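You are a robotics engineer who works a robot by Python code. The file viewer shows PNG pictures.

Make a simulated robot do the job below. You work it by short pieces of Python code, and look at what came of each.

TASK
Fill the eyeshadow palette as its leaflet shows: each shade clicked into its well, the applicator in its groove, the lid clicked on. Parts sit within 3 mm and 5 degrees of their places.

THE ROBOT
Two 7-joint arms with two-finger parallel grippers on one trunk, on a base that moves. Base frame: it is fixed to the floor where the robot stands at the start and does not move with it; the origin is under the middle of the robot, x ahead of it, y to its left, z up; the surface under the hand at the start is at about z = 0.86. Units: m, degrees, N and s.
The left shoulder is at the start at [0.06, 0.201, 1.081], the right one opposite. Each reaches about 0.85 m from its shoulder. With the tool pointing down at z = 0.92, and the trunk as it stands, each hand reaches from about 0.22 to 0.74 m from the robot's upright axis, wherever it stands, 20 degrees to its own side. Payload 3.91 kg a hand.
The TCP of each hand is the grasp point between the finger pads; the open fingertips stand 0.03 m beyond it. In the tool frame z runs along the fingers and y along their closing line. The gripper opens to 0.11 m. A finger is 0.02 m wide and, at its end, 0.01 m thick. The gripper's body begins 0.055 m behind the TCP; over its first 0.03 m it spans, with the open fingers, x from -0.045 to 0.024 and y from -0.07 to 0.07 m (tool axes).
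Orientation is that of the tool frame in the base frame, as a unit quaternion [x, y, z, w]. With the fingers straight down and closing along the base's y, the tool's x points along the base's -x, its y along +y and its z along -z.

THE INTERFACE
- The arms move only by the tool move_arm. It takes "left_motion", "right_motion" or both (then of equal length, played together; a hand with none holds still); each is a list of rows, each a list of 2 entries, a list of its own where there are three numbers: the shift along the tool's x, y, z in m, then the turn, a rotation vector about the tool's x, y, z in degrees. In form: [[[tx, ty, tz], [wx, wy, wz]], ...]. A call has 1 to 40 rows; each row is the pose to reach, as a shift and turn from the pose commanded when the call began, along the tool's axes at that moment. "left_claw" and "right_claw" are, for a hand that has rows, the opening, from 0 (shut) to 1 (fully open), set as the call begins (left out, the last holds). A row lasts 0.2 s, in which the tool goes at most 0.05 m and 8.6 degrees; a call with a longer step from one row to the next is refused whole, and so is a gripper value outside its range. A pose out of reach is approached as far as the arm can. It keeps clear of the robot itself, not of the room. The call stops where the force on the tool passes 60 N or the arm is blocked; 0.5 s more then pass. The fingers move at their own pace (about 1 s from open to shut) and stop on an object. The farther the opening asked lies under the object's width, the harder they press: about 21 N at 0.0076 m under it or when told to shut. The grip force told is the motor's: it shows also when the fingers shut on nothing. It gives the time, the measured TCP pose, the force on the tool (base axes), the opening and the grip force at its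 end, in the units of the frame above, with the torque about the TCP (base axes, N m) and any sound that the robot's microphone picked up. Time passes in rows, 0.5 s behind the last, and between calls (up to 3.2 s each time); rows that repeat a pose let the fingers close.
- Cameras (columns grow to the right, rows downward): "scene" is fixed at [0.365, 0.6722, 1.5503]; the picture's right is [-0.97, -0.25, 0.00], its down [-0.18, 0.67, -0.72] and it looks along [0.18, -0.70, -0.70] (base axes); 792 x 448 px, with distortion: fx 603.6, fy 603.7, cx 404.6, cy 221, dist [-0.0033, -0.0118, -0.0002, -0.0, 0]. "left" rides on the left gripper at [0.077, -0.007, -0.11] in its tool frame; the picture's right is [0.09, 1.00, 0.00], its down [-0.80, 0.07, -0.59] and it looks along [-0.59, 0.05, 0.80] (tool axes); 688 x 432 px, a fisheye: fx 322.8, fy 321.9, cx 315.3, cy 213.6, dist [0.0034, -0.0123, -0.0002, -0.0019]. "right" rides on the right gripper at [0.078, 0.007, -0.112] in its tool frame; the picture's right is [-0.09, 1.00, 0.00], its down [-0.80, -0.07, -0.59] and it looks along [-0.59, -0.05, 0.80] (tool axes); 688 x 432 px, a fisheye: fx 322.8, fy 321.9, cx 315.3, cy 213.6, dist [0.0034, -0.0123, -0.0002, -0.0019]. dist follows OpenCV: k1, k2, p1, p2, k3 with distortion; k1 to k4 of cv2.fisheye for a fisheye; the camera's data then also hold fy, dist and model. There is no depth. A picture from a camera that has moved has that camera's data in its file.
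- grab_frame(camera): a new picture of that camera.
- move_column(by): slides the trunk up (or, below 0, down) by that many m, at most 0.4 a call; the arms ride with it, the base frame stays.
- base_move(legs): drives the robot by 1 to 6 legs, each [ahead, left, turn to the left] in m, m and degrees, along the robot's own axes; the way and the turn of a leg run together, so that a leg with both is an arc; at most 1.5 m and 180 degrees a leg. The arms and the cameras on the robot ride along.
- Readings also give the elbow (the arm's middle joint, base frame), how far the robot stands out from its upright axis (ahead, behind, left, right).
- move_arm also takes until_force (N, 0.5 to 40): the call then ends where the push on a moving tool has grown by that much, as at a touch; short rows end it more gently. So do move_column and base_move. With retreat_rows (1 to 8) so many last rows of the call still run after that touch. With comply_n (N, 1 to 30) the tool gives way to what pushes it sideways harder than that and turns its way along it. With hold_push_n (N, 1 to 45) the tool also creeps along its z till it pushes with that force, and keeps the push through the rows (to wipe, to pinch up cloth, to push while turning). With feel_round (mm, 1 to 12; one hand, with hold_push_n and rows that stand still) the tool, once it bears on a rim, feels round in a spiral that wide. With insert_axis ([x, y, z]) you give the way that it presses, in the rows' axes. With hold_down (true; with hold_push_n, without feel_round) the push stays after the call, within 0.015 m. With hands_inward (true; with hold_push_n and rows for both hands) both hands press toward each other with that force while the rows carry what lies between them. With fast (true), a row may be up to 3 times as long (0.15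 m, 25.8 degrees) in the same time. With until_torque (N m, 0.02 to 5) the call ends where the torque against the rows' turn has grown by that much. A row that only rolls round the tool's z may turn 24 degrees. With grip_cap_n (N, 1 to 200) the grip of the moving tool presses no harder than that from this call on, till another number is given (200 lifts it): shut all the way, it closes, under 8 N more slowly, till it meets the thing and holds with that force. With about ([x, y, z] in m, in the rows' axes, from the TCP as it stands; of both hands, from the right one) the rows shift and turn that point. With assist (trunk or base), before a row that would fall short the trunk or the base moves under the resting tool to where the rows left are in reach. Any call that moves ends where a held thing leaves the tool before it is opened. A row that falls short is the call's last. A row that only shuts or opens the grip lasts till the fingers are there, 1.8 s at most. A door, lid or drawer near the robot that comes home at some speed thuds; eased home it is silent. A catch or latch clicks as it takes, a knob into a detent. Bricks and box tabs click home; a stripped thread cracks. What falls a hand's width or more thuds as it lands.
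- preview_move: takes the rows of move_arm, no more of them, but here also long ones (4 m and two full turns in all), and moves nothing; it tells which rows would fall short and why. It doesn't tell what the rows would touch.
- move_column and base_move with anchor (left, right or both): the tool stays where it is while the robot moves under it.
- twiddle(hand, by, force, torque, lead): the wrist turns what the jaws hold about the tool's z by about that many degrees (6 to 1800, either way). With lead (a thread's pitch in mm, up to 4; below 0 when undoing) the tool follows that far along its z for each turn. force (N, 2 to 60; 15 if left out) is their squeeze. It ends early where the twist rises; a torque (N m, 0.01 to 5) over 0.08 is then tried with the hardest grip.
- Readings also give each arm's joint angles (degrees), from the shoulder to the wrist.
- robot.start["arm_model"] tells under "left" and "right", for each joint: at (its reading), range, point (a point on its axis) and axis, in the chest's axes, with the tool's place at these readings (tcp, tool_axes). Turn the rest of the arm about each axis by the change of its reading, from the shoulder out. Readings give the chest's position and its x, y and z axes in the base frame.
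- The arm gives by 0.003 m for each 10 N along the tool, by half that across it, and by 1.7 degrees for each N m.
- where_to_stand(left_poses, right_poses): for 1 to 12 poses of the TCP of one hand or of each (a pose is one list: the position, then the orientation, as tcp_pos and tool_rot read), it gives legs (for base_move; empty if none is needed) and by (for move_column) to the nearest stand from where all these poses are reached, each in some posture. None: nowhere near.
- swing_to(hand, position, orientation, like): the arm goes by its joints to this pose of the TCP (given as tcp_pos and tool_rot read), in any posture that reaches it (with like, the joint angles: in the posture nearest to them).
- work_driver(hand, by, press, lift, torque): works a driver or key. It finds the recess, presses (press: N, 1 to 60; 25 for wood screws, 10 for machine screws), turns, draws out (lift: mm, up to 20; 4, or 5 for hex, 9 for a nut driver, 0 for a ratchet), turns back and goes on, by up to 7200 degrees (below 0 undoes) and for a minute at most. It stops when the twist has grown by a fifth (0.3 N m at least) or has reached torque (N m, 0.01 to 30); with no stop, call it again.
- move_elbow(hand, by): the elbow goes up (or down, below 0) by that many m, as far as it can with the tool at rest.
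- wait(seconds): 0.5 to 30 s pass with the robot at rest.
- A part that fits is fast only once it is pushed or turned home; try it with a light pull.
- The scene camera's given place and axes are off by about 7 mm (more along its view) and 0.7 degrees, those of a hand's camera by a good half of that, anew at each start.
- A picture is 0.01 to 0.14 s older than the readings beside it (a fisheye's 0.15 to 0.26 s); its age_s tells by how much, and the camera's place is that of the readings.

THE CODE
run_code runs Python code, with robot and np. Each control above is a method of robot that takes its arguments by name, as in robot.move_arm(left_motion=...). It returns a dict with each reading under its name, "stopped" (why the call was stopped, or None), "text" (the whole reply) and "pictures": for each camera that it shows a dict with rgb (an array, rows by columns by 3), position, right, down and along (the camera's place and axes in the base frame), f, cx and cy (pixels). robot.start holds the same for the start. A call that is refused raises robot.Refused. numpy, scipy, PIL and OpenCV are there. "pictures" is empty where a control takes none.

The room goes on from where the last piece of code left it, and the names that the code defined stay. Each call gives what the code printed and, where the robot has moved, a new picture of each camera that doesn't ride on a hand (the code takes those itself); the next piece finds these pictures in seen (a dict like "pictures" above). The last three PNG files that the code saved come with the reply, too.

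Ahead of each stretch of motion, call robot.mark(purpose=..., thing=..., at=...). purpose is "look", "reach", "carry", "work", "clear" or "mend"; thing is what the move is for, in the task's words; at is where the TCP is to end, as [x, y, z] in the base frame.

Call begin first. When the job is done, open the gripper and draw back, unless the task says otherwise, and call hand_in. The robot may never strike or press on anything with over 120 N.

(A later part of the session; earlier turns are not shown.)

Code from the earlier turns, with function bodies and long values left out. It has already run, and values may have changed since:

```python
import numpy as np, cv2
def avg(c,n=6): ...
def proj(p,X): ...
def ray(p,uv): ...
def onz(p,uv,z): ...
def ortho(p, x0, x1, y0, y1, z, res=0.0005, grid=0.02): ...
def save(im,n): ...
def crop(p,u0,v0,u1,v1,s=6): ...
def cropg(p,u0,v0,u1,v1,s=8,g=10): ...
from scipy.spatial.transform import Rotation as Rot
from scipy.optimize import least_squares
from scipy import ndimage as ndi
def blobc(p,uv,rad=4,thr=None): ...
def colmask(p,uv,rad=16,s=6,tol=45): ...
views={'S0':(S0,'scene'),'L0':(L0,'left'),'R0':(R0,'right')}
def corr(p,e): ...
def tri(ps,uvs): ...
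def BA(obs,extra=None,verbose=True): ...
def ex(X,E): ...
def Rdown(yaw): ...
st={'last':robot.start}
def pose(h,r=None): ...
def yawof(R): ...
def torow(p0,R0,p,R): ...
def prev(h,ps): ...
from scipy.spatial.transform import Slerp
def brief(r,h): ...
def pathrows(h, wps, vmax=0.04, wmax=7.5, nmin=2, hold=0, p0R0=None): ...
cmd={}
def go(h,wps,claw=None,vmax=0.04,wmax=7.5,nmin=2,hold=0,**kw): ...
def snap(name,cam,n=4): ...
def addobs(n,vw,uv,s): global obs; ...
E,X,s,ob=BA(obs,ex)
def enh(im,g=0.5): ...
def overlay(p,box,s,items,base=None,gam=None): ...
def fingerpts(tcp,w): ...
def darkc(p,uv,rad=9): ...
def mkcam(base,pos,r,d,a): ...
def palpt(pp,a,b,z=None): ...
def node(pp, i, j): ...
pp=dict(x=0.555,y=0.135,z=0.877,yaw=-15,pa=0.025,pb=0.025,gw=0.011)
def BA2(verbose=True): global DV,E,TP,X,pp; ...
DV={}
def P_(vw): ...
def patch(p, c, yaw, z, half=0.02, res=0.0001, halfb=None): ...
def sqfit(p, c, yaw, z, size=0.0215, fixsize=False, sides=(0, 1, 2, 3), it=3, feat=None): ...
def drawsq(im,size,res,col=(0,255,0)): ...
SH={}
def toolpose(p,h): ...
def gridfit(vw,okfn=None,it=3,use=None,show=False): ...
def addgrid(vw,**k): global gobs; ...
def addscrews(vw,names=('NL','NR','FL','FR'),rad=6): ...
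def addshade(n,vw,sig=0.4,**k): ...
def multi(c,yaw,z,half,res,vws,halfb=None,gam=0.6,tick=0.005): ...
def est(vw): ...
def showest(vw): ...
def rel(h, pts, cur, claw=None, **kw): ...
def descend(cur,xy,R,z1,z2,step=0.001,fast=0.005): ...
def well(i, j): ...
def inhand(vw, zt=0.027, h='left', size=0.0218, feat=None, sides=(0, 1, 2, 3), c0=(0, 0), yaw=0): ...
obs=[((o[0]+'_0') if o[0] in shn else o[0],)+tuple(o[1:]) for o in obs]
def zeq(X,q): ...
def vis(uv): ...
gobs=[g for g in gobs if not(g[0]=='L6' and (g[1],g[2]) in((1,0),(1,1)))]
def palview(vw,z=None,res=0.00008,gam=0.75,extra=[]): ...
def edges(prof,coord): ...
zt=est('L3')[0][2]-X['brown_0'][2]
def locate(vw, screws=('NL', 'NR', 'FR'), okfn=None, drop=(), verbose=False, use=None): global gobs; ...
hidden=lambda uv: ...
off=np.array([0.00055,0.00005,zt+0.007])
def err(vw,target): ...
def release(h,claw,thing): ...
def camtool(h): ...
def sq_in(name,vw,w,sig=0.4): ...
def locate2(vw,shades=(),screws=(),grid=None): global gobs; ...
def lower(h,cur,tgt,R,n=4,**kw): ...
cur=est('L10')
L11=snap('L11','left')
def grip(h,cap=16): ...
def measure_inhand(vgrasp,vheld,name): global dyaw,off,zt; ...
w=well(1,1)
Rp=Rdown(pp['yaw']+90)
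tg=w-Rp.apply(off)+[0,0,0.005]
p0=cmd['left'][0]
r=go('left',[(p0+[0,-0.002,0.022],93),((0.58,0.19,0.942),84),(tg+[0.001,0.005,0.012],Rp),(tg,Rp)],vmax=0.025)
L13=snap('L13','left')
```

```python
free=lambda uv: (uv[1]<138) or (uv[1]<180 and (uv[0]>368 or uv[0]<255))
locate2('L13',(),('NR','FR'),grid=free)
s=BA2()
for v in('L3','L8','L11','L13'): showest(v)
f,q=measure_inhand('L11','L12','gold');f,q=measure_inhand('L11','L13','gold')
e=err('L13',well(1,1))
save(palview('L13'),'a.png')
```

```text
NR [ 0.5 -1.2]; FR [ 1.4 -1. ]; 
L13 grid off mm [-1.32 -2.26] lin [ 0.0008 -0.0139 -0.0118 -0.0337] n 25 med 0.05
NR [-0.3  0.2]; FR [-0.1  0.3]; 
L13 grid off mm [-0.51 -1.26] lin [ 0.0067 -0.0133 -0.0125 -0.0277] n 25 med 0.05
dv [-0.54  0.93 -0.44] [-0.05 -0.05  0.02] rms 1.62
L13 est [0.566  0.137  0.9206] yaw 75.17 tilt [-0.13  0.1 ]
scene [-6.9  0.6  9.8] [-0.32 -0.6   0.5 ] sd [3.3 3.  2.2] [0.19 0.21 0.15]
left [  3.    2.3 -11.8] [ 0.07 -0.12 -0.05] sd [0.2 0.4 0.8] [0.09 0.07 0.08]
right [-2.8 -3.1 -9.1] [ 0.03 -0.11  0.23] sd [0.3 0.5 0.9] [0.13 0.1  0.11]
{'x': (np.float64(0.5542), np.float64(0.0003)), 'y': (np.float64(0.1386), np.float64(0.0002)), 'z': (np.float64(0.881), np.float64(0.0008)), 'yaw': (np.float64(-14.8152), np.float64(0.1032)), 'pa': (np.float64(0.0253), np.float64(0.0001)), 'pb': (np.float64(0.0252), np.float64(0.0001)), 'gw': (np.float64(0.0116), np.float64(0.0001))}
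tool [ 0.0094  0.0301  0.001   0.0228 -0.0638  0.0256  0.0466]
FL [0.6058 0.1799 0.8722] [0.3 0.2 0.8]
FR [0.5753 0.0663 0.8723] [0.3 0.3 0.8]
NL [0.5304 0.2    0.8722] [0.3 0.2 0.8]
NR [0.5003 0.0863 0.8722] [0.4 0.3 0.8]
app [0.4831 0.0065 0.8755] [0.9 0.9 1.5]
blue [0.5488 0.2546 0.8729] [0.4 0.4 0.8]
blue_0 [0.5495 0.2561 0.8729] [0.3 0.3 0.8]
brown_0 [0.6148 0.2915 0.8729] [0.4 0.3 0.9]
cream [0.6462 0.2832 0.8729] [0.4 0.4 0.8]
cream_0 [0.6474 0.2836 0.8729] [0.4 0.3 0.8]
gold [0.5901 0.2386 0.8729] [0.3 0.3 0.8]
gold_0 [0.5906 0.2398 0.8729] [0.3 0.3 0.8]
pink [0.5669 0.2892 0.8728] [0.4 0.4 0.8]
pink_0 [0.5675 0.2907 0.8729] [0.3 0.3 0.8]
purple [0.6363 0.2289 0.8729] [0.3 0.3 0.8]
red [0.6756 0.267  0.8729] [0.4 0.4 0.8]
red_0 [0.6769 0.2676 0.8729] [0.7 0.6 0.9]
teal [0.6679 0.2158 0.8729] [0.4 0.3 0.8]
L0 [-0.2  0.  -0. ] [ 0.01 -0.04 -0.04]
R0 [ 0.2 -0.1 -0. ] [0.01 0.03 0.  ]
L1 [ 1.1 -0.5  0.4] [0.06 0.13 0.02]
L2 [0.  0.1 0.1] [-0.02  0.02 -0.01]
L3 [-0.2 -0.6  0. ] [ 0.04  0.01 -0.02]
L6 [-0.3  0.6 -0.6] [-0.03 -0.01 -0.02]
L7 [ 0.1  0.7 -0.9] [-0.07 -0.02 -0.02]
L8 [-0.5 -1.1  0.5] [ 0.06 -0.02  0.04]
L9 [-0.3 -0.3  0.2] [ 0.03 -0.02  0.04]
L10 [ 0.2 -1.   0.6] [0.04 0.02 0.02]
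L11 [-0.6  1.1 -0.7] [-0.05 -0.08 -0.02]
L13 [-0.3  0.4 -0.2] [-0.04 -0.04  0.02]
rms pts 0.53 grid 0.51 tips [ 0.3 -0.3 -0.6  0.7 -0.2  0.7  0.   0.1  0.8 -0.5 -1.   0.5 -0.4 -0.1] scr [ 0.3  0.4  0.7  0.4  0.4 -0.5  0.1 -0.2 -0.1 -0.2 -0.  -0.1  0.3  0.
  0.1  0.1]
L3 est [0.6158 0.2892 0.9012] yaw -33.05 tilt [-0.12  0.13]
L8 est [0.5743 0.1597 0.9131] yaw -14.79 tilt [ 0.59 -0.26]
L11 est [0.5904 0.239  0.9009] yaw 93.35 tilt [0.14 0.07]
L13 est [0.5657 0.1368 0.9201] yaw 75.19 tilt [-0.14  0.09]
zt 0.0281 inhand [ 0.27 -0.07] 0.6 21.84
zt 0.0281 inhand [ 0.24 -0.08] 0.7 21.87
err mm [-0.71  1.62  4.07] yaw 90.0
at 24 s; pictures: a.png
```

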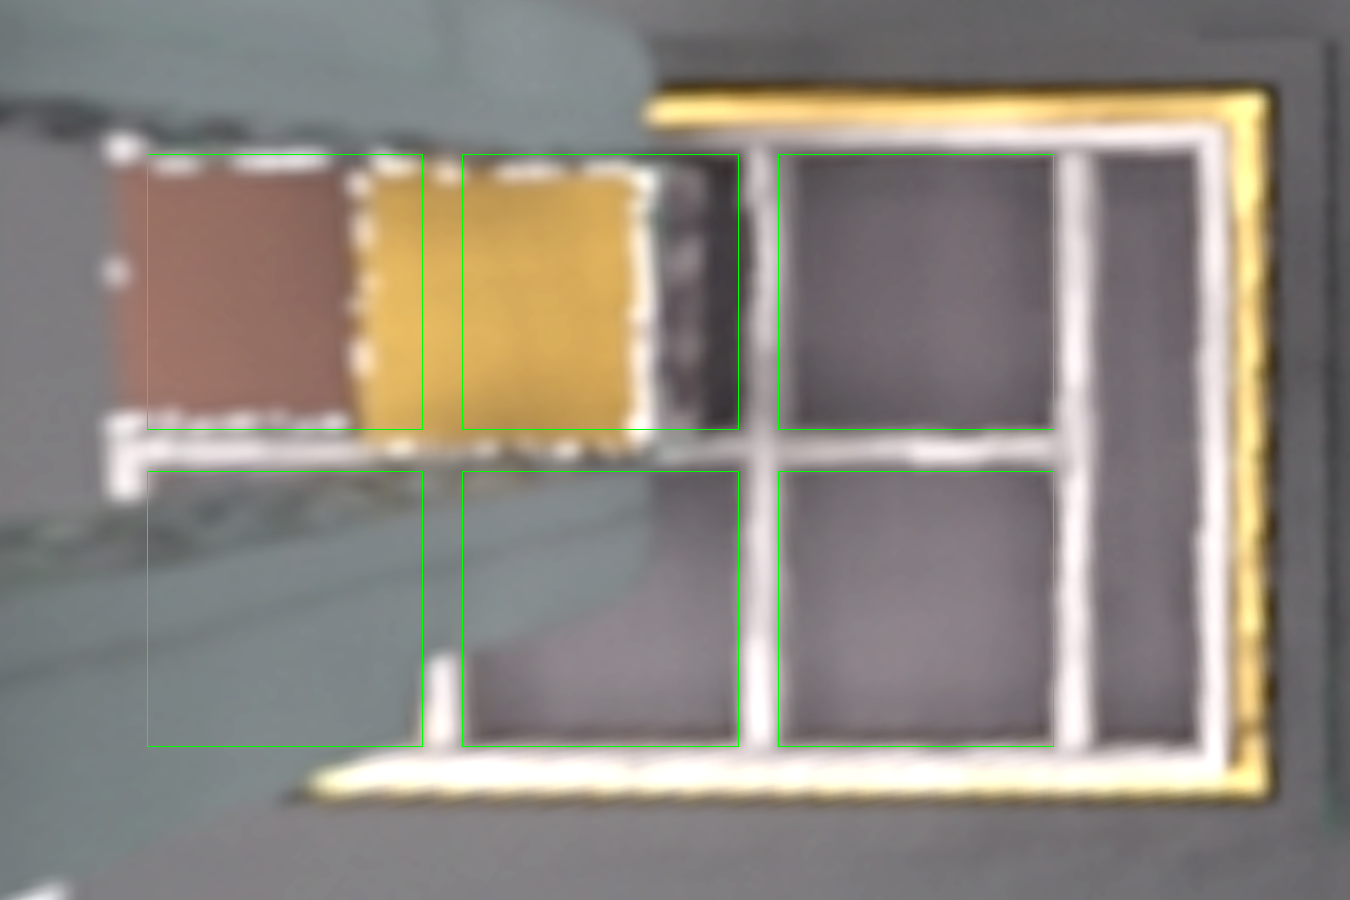

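```python
pp['gw']=0.0111
def ridge_samples(vw,okfn,rng=0.0025):
    p=P_(vw); img=p['rgb'].astype(np.float32).min(2); out=[]
    segs=[((i,j),(i,j+1)) for i in(-1,0,1) for j in range(3)]+[((i,j),(i+1,j)) for i in(-1,0) for j in range(5)]
    for n0,n1 in segs:
        a0,a1=node(pp,*n0),node(pp,*n1); t=(a1-a0)/np.linalg.norm(a1-a0); n=np.array([-t[1],t[0],0])
        outer=(n0[0]==n1[0]==-1) or (n0[1]==n1[1]==0) or (n0[0]==n1[0]==1) or (n0[1]==n1[1]==4)
        if not segok(n0,n1): continue
        for f in(0.25,0.42,0.58,0.75):
            m=a0+(a1-a0)*f
            if not okfn(proj(p,m)): continue
            d=np.arange(-rng,rng,0.0001); prof=0
            for du in(-.0016,-.0008,0,.0008,.0016):
                uv=proj(p,m+du*t+np.outer(d,n)); prof=prof+ndi.map_coordinates(img,[uv[:,1],uv[:,0]],order=1)/5
            pr=ndi.gaussian_filter1d(prof,2); i=np.argmax(pr)
            if pr[i]<110: continue
            lo=pr.min(); th=(pr[i]+lo)/2
            L=i
            while L>0 and pr[L]>th: L-=1
            Rr=i
            while Rr<len(d)-1 and pr[Rr]>th: Rr+=1
            if L==0 or Rr==len(d)-1 or not 0.0014<d[Rr]-d[L]<0.0031: continue
            o=(d[L]+d[Rr])/2
            out.append((m,n,proj(p,m+o*n),0.0004 if outer else 0.00015))
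    return out
segok=lambda a,b: True
def locate3(vw,screws,okfn,shades=()):
    p,h=views[vw]
    for k in range(3):
        if k==0: addscrews(vw,screws,rad=8)
        rs=ridge_samples(vw,okfn) if k else []
        for n in shades:
            z=X[n][2]; f=sqfit(P_(vw),X[n],SH[n][1],z); addobs(n,vw,proj(P_(vw),np.r_[f[0],z]),0.5)
        def res(d):
            q=corr(p,E[h]+d)
            r=[(proj(q,X[o[0]])-o[2])/o[3] for o in obs if o[1]==vw and o[0] in X]
            if rs:
                W=onz(q,np.array([s[2] for s in rs]),pp['z']); r.append(np.array([(w-s[0])@s[1]/s[3] for w,s in zip(W,rs)]))
            return np.concatenate(r+[d/np.array([.0007]*3+[np.radians(.1)]*3)])
        s=least_squares(res,np.zeros(6),x_scale=0.001,loss='soft_l1',f_scale=1.5); DV[vw]=s.x
    print('n',len(rs),'dv',(s.x[:3]*1000).round(2),np.degrees(s.x[3:]).round(2),'rms',np.sqrt(np.mean(s.fun[:-6]**2)).round(2))
    return showest(vw)
gobs=[g for g in gobs if g[0]!='L13']
locate3('L13',('NR','FR'),free)
off[2]+=0.001   # shade is about 8 mm high
e=err('L13',well(1,1)); cur=est('L13')
tgt=cur[0]-e*[1.15,1.15,1]+[0,0,0.0015]; Rt=Rot.from_euler('z',-0.5,degrees=True)*cur[1]
r=rel('left',[(cur[0]+(tgt-cur[0])*[0.8,0.8,0.5],Rt),(tgt,Rt)],cur)
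L14=snap('L14','left')
locate3('L14',('NR','FR'),free)
e=err('L14',well(1,1))
save(palview('L14'),'a.png')
```

```text
NR [-0.4  0.1]; FR [-0.1  0.2]; 
n 28 dv [-0.32  0.7  -0.2 ] [-0.   -0.02  0.01] rms 0.63
L13 est [0.5657 0.1369 0.9202] yaw 75.2 tilt [-0.15  0.06]
err mm [-0.7   1.73  3.2 ] yaw 90.01
t 24.9 stopped None | pos [0.5667 0.1336 0.9188] yaw 74.79 tilt [-0.25 -0.05] F [0.9, -0.2, 0.8] M [-0.03, -0.02, 0.02] w 0.0211 g 14.6
    left joints allow a turn about the tool's z of : [290.0, -110.0]
NR [ 0.9 -0.4]; FR [-0.6 -0.6]; 
n 28 dv [ 0.03 -0.43  1.75] [ 0.04 -0.03  0.02] rms 0.68
L14 est [0.5664 0.1343 0.9177] yaw 74.7 tilt [-0.25  0.03]
err mm [-0.09 -0.85  0.71] yaw 89.52
at 25 s; pictures: scene, a.png
```

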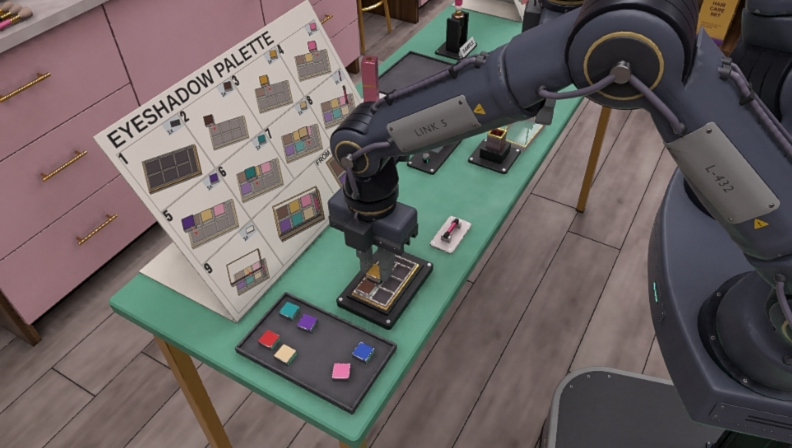

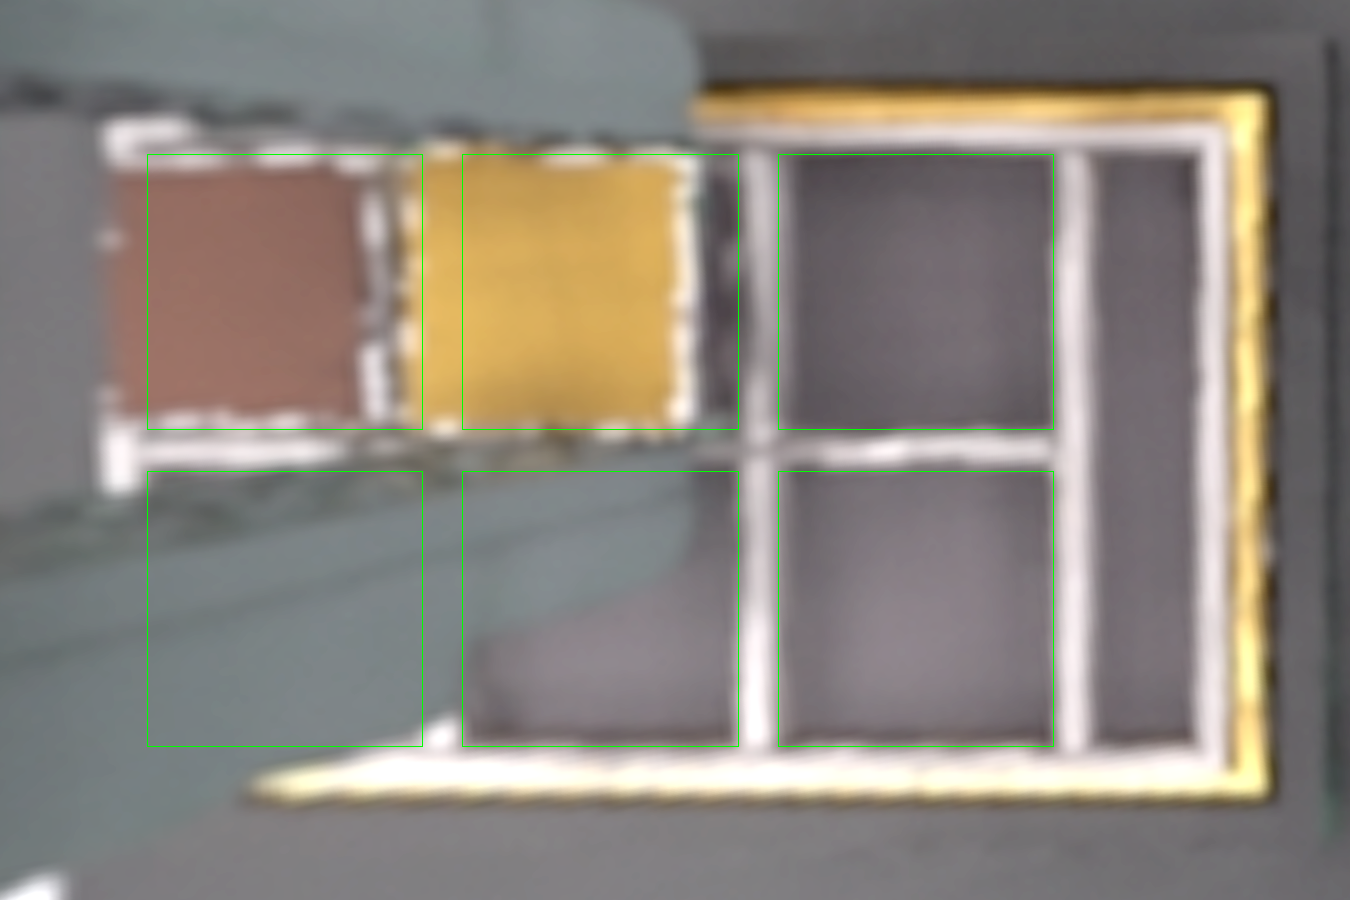

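```python
def insert(vw,e,depth=0.0075,force=4.5,gain=1.0):
    cur=est(vw); c=np.r_[-e[:2]*gain,0]
    pts=[(cur[0]+c-[0,0,d],cur[1]) for d in np.r_[0.0,np.arange(0.0008,e[2]+depth,0.001)]]
    return rel('left',pts,cur,until_force=force)
r=insert('L14',e)
L15=snap('L15','left')
locate3('L15',('NR','FR'),free)
e=err('L15',well(1,1))
save(palview('L15'),'a.png')
```

```text
t 26.9 stopped stopped in row 8 (left hand): the force on the tool changed by as much as was asked; the commanded pose now lies on the row's line, as far along as the tool got | pos [0.5664 0.1331 0.9163] yaw 74.79 tilt [-0.25 -0.05] F [-1.1, 1.0, -0.1] M [0.03, -0.01, 0.02] w 0.0211 g 14.3
    left joints allow a turn about the tool's z of : [290.0, -110.0]
    stopped in row 8 (left hand) : the force on the tool changed by as much as was asked; the commanded pose now lies on the row's line, as far along as the tool got
NR [ 0.7 -0.6]; FR [-0.2 -0.8]; 
n 28 dv [-0.03  0.34  1.05] [ 0.   -0.02 -0.01] rms 0.99
L15 est [0.5672 0.1347 0.9157] yaw 74.68 tilt [-0.19  0.03]
err mm [ 0.79 -0.48 -1.27] yaw 89.49
at 27 s; pictures: scene, a.png
```

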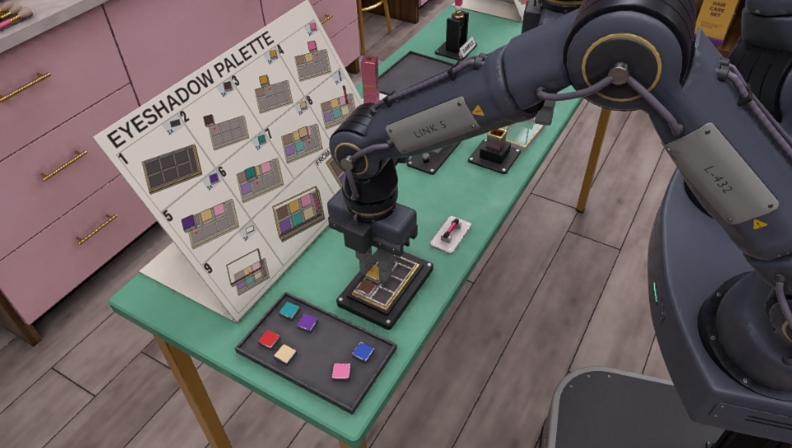

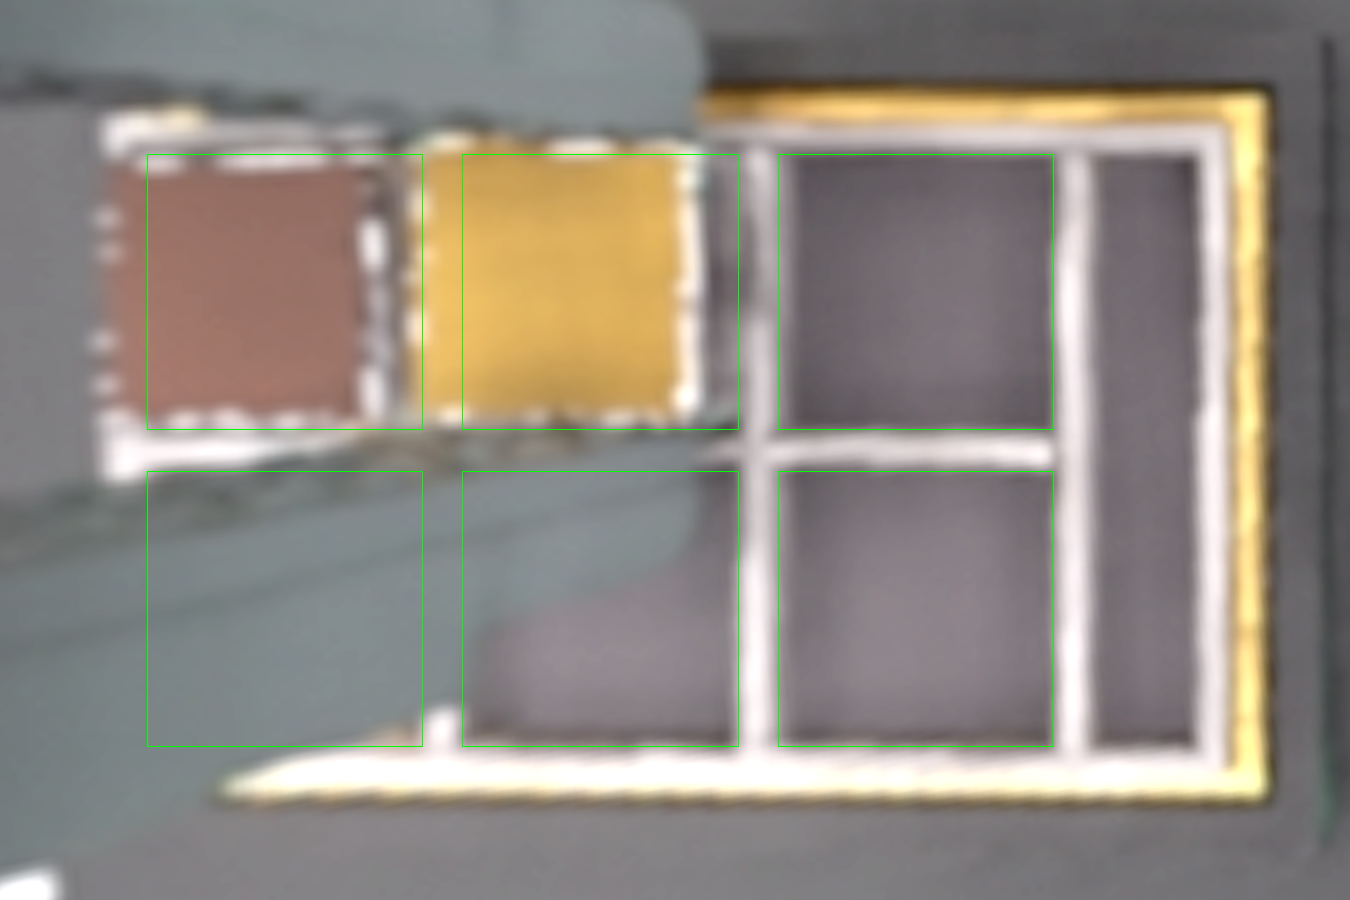

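```python
off[2]-=0.0012
e=err('L15',well(1,1))
r=insert('L15',e,depth=0.0075,gain=1.1)
L16=snap('L16','left')
locate3('L16',('NR','FR'),free)
e=err('L16',well(1,1))
save(palview('L16'),'a.png')
```

```text
err mm [ 0.8  -0.48 -0.07] yaw 89.49
t 29.1 stopped stopped in row 8 (left hand): the force on the tool changed by as much as was asked; the commanded pose now lies on the row's line, as far along as the tool got | pos [0.5663 0.134  0.9127] yaw 74.79 tilt [-0.25 -0.05] F [0.7, 1.9, 1.2] M [0.0, -0.03, -0.02] w 0.0211 g 14.8
    left joints allow a turn about the tool's z of : [290.0, -110.0]
    heard : snap
    stopped in row 8 (left hand) : the force on the tool changed by as much as was asked; the commanded pose now lies on the row's line, as far along as the tool got
NR [0.  3.1]; FR [-0.5  3.3]; 
n 27 dv [ 0.13 -1.14  0.25] [ 0.1  -0.   -0.01] rms 1.1
L16 est [0.5666 0.136  0.9119] yaw 74.78 tilt [-0.24 -0.03]
err mm [ 0.18  0.77 -3.91] yaw 89.6
at 29 s; pictures: scene, a.png
```

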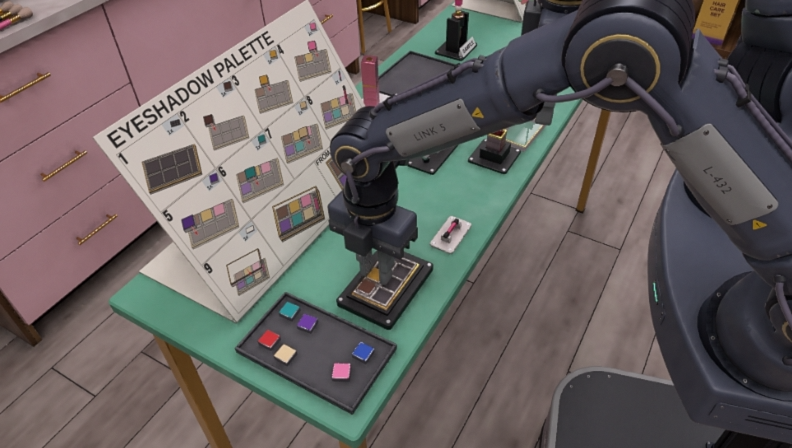

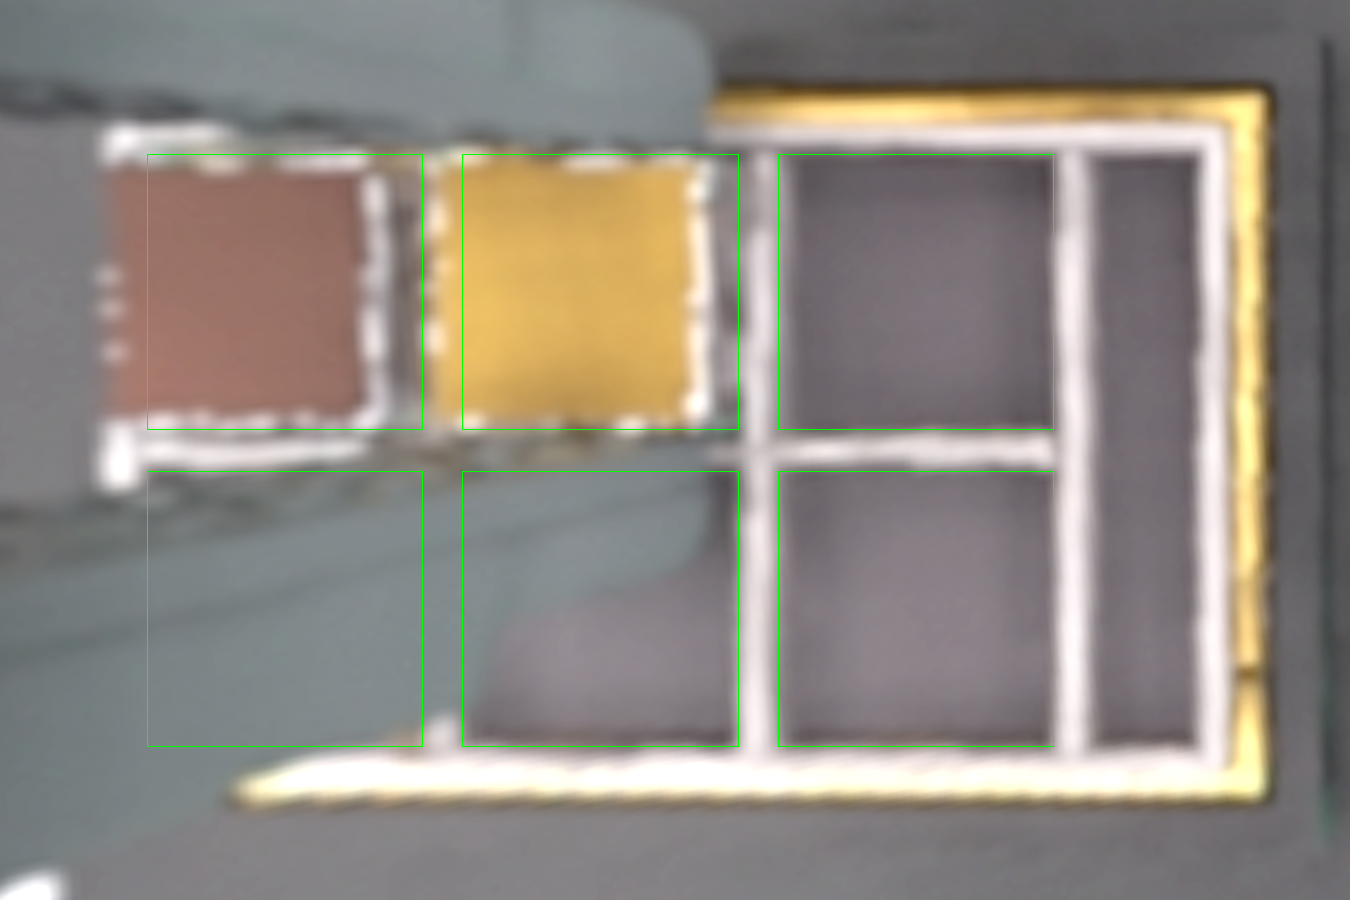

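```python
def presspull(vw,thing,press=0.0018,pull=0.0018,h='left'):
    cur=est(vw); robot.mark(purpose='work',thing=thing,at=[round(float(x),4) for x in cur[0]])
    pts=[(cur[0]+[0,0,d],cur[1]) for d in ([-press] if press else [])+[pull*0.4,pull,pull,pull]]
    return rel(h,pts,cur)
r=presspull('L16','gold shade')
assert r['left_mean force'][2]<-0.8
release('left',0.27,'gold shade')
g=X['pink']; print(g,SH['pink'][1])
robot.mark(purpose='reach',thing='pink shade',at=[round(g[0],4),round(g[1],4),0.9014])
cmd['left']=camtool('left'); p0=cmd['left'][0]
r=go('left',[(p0+[0,0,0.014],75),((0.567,0.21,0.942),88),((g[0],g[1]-0.004,0.925),101),((g[0],g[1],0.913),102)],vmax=0.03)
L17=snap('L17','left')
save(cv2.resize(L17['rgb'],None,fx=2,fy=2,interpolation=cv2.INTER_CUBIC),'a.png')
```

```text
t 30.2 stopped None | pos [0.565  0.1352 0.9136] yaw 74.89 tilt [0.11 0.23] F [2.9, 0.9, -1.7] M [0.13, -0.1, -0.02] w 0.0211 g 14.3
    left_mean force : [1.89, 1.13, -1.44]
    right_mean force : [-0.05, -0.16, -0.46]
    left joints allow a turn about the tool's z of : [290.0, -110.0]
t 31.0 stopped None | pos [0.566  0.1342 0.9152] yaw 74.31 tilt [0.11 0.23] F [0.5, 0.2, 0.6] M [0.03, 0.0, -0.01] w 0.0292 g 0.0
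    left_mean force : [0.9, 0.57, -0.81]
    right_mean force : [-0.14, 0.17, -0.32]
    left joints allow a turn about the tool's z of : [290.0, -110.0]
[0.56688441 0.28919765 0.87284655] 12.236418338647374
t 33.2 stopped None | pos [0.567  0.2881 0.9103] yaw 102.50 tilt [0. 0.] F [-0.5, -1.2, 0.5] M [-0.01, 0.0, -0.01] w 0.0292 g 0.0
    left joints allow a turn about the tool's z of : [300.0, -110.0]
at 33 s; pictures: scene, a.png
```

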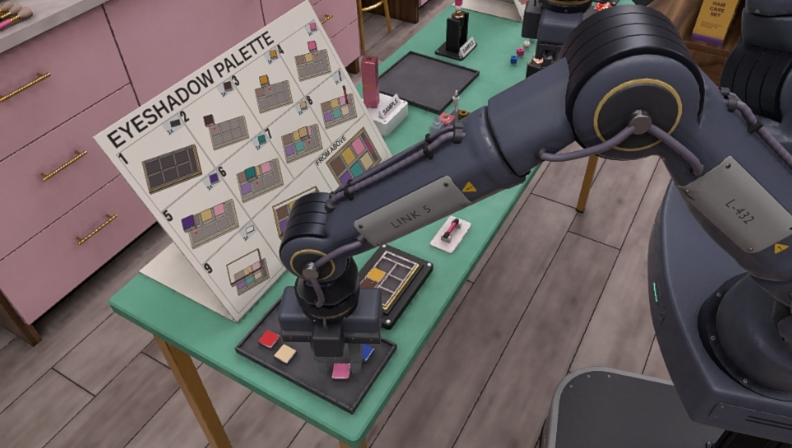

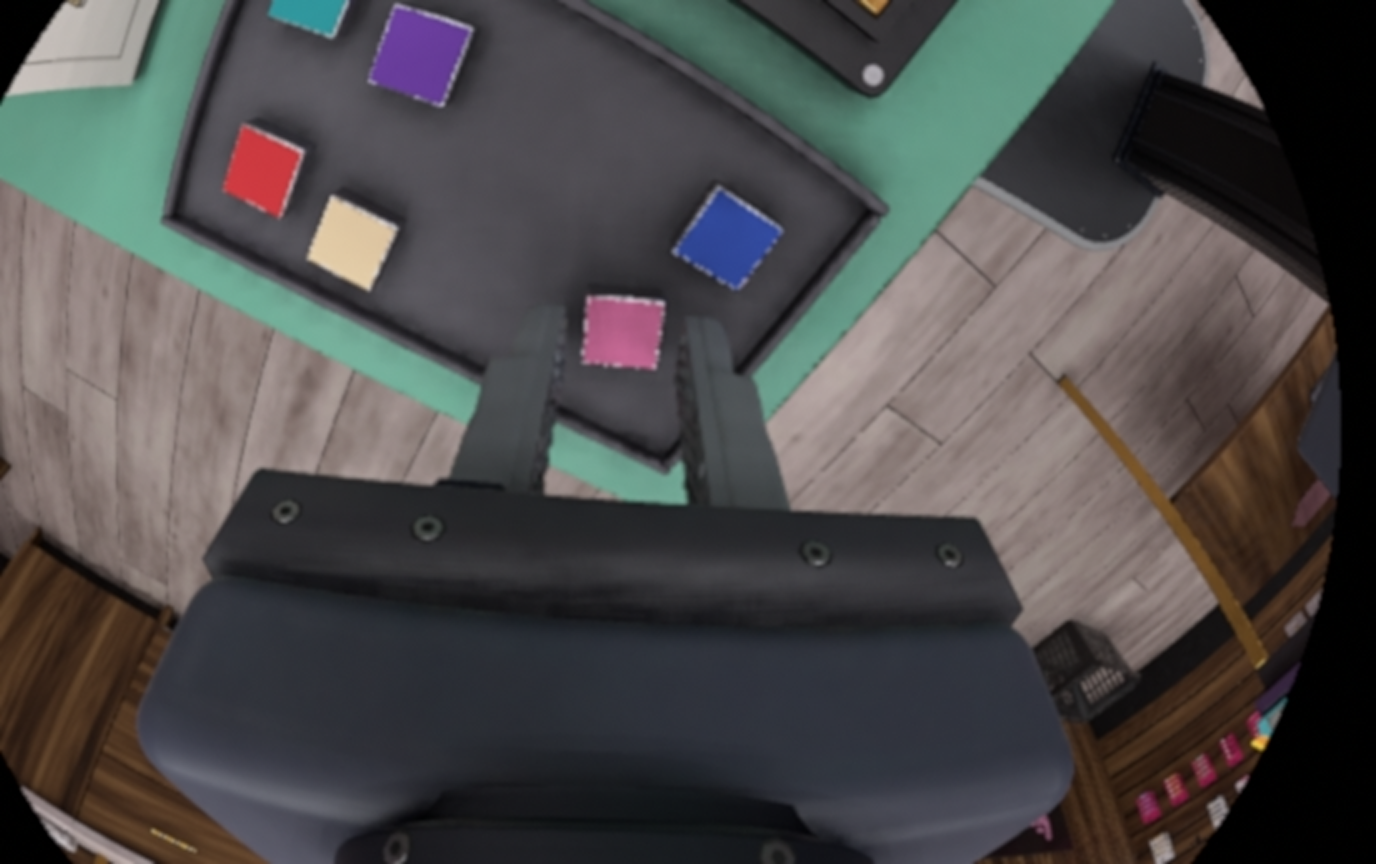

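```python
locate2('L17',('pink','purple','blue','red','cream'),('NL',))
cur=est('L17')
r=lower('left',cur,np.r_[X['pink'][:2],0.9021],Rdown(102.2),n=3)
L18=snap('L18','left')
locate2('L18',('pink','purple','blue','red','cream'),('NL',))
save(enh(cropg(L18,230,100,400,250,6),0.7),'b.png')
```

```text
NL [-0.1 -0.2]; 
NL [0.  0.1]; 
pink [-0.1  0. ] 12.0 21.7 | purple [ 0.08 -0.01] -7.9 21.8 | blue [-0.05  0.06] -13.9 21.8 | red [0.35 0.  ] -14.3 21.7 | cream [-0.05 -0.14] -15.4 21.6 | dv [ 0.53 -0.76  1.59] [ 0.    0.08 -0.03] rms 0.48
L17 est [0.5671 0.2883 0.9106] yaw 102.42 tilt [-0.1  -0.02]
t 34.0 stopped None | pos [0.5669 0.2906 0.9028] yaw 102.34 tilt [ 0.09 -0.07] F [0.6, 0.0, 0.7] M [-0.01, 0.02, 0.0] w 0.0292 g 0.0
    left joints allow a turn about the tool's z of : [300.0, -110.0]
NL [-1.   1.2]; 
NL [-0. -0.]; 
pink [-0.04 -0.03] 11.7 21.7 | purple [0.14 0.16] -7.8 21.7 | blue [-0.01  0.1 ] -14.2 21.8 | red [ 0.   -0.04] -14.0 21.5 | cream [-0.25 -0.26] -14.9 21.5 | dv [ 0.14 -0.   -1.24] [ 0.   -0.03  0.  ] rms 0.55
L18 est [0.5663 0.2894 0.9037] yaw 102.26 tilt [-0.08 -0.09]
at 34 s; pictures: scene, b.png
```

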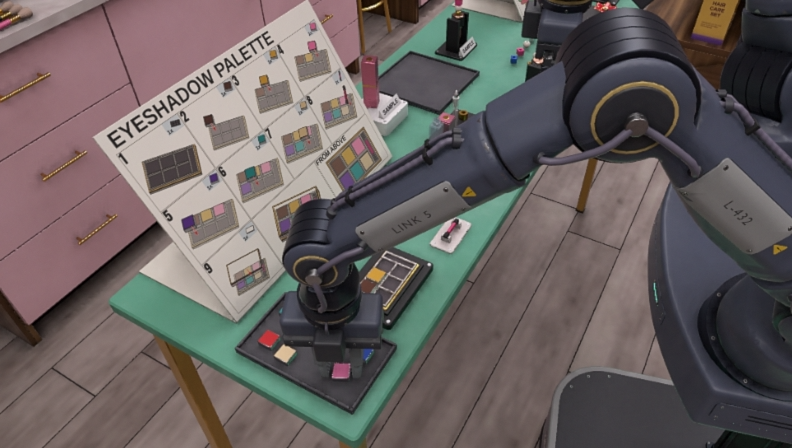

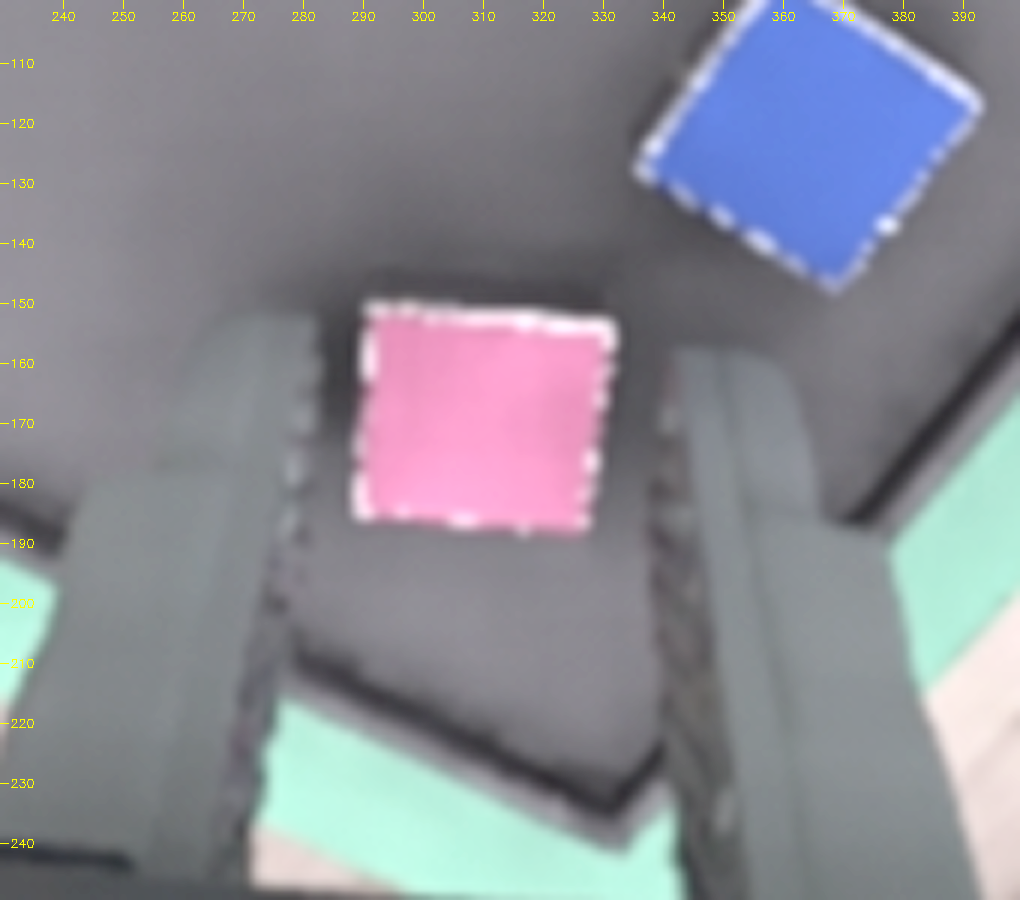

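```python
def gripdown(vw,dz,cap=16,h='left',dxy=(0,0)):
    cur=est(vw); p=cur[0]+[dxy[0],dxy[1],-dz]
    return rel(h,[(p,cur[1])]*3,cur,claw=0.0,grip_cap_n=cap)
r=gripdown('L18',0.0016)
L19=snap('L19','left')
locate2('L19',('purple','blue','red','cream'),('NL',))
f,q=measure_inhand('L19','L19','pink')
save(enh(cropg(L19,230,100,400,250,6),0.7),'b.png')
```

```text
t 35.0 stopped None | pos [0.566  0.2892 0.9019] yaw 102.34 tilt [-0.23 -0.11] F [-0.4, -0.6, -0.1] M [-0.04, -0.01, 0.01] w 0.0214 g 14.7
    left_mean force : [-0.01, 0.07, 0.59]
    right_mean force : [0.02, 0.13, 0.11]
    left joints allow a turn about the tool's z of : [300.0, -110.0]
NL [0.5 1.9]; 
NL [ 0.1 -0. ]; 
purple [0.16 0.1 ] -7.5 21.7 | blue [-0.05  0.1 ] -14.2 21.8 | red [ 0.12 -0.01] -13.7 21.6 | cream [-0.21 -0.2 ] -14.5 21.5 | dv [ 0.08 -1.17  0.24] [ 0.02 -0.01 -0.01] rms 0.54
L19 est [0.5665 0.2899 0.9013] yaw 102.23 tilt [-0.13 -0.08]
zt 0.0284 inhand [-0.33 -0.13] 0.7 21.7
at 35 s; pictures: scene, b.png
```

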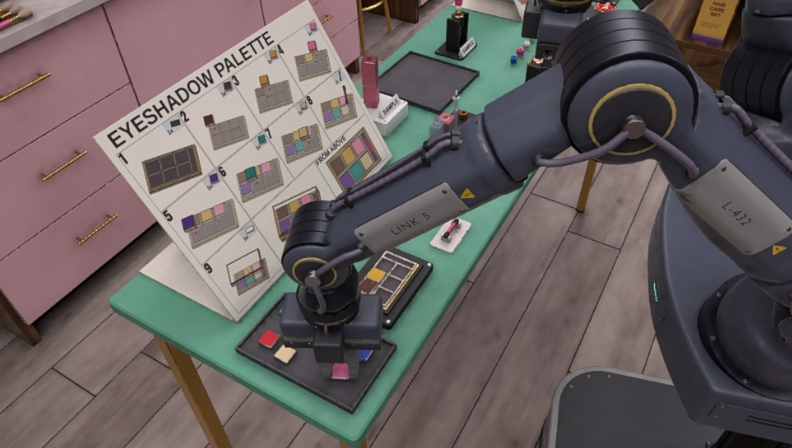

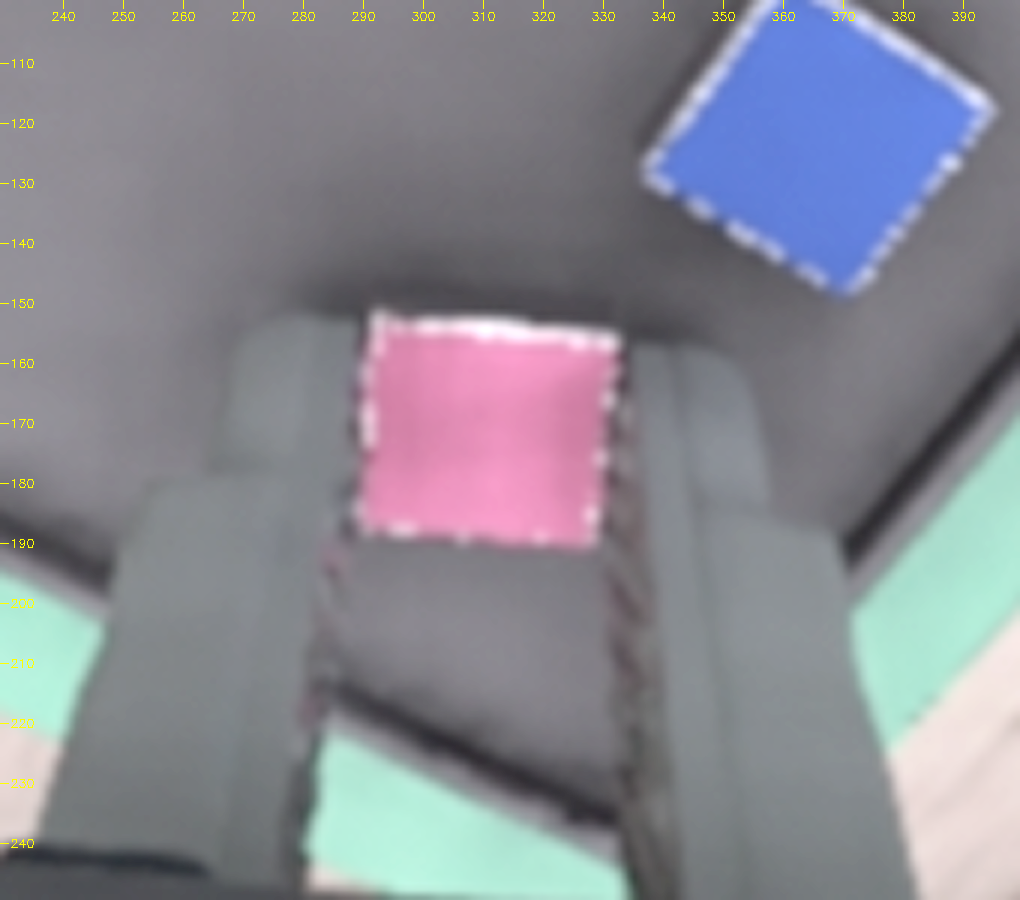

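```python
w=well(1,2); Rp=Rdown(pp['yaw']+90-0.5); bias=Rp.apply([-0.0005,0,0]); tg=w+bias-Rp.apply(off)+[0,0,0.0045]; print(tg)
robot.mark(purpose='carry',thing='pink shade',at=[round(tg[0],4),round(tg[1],4),0.9125])
cmd['left']=est('L19'); p0=cmd['left'][0]
r=go('left',[(p0+[0,-0.002,0.022],102),((0.564,0.2,0.947),88),(tg+[0.0,0.004,0.014],Rp),(tg,Rp)],vmax=0.03)
L20=snap('L20','left')
locate3('L20',('NR','FR'),free)
f,q=measure_inhand('L19','L20','pink')
e=err('L20',well(1,2)+bias)
save(palview('L20'),'a.png')
```

```text
[0.56009384 0.11186084 0.92087279]
t 37.5 stopped None | pos [0.5583 0.1114 0.9225] yaw 74.73 tilt [ 0.12 -0.34] F [-0.1, 0.0, -0.3] M [0.05, 0.0, 0.03] w 0.0214 g 14.5
    left joints allow a turn about the tool's z of : [290.0, -110.0]
NR [ 1.3 -0.7]; FR [ 0.  -0.7]; 
n 10 dv [-0.26  0.13  1.2 ] [-0.01 -0.03 -0.01] rms 1.13
L20 est [0.5594 0.1124 0.9222] yaw 74.73 tilt [ 0.06 -0.43]
zt 0.0284 inhand [-0.32 -0.09] 0.9 21.64
err mm [-0.73  0.29  5.88] yaw 89.55
at 38 s; pictures: scene, a.png
```

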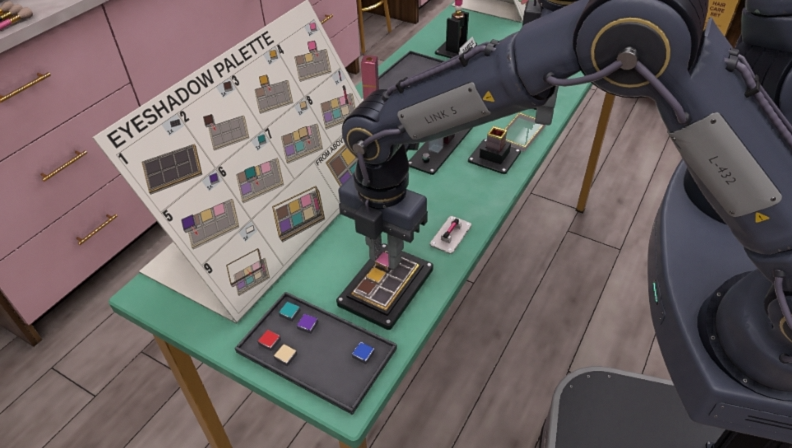

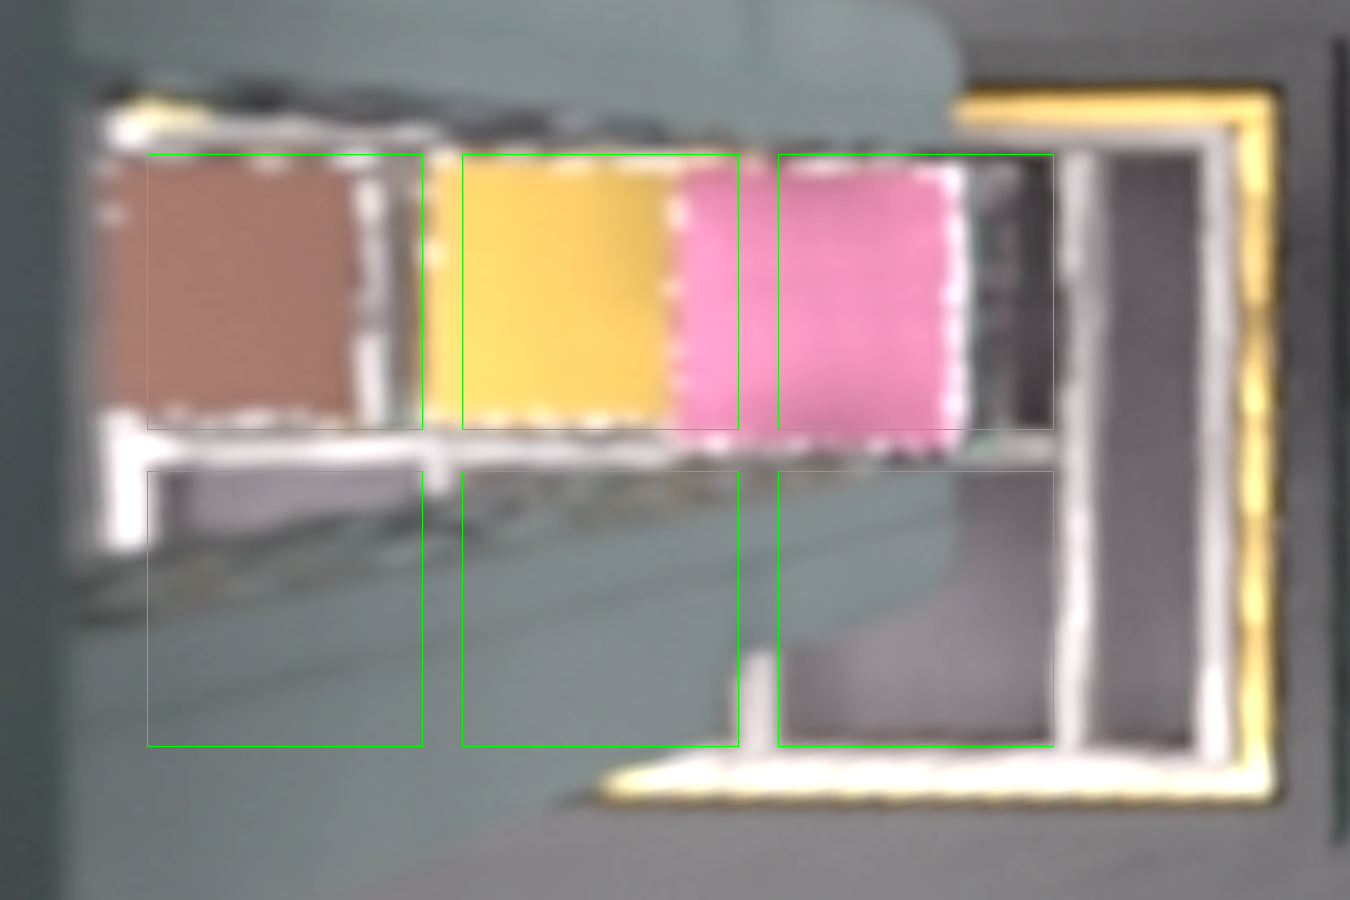

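```python
def approach(vw,e,hz=0.0015,dyaw=0):
    cur=est(vw); tgt=cur[0]-e+[0,0,hz]; Rt=Rot.from_euler('z',dyaw,degrees=True)*cur[1]
    return rel('left',[(cur[0]+(tgt-cur[0])*[0.9,0.9,0.6],Rt),(tgt,Rt)],cur)
r=approach('L20',e,0.001,-0.2)
L21=snap('L21','left')
locate3('L21',('NR','FR'),free)
e=err('L21',well(1,2)+bias)
save(palview('L21'),'a.png')
```

```text
t 38.2 stopped None | pos [0.5608 0.1117 0.9172] yaw 74.15 tilt [-0.02 -0.16] F [-0.8, 0.5, 0.5] M [-0.01, 0.0, -0.02] w 0.0214 g 14.6
    left joints allow a turn about the tool's z of : [290.0, -110.0]
NR [-0.1 -4.1]; FR [ 0.  -3.9]; 
n 10 dv [-0.04  2.45  0.13] [-0.05 -0.02  0.03] rms 1.04
L21 est [0.5604 0.1123 0.9183] yaw 74.23 tilt [ 0.04 -0.27]
err mm [0.27 0.26 1.92] yaw 89.04
at 38 s; pictures: scene, a.png
```

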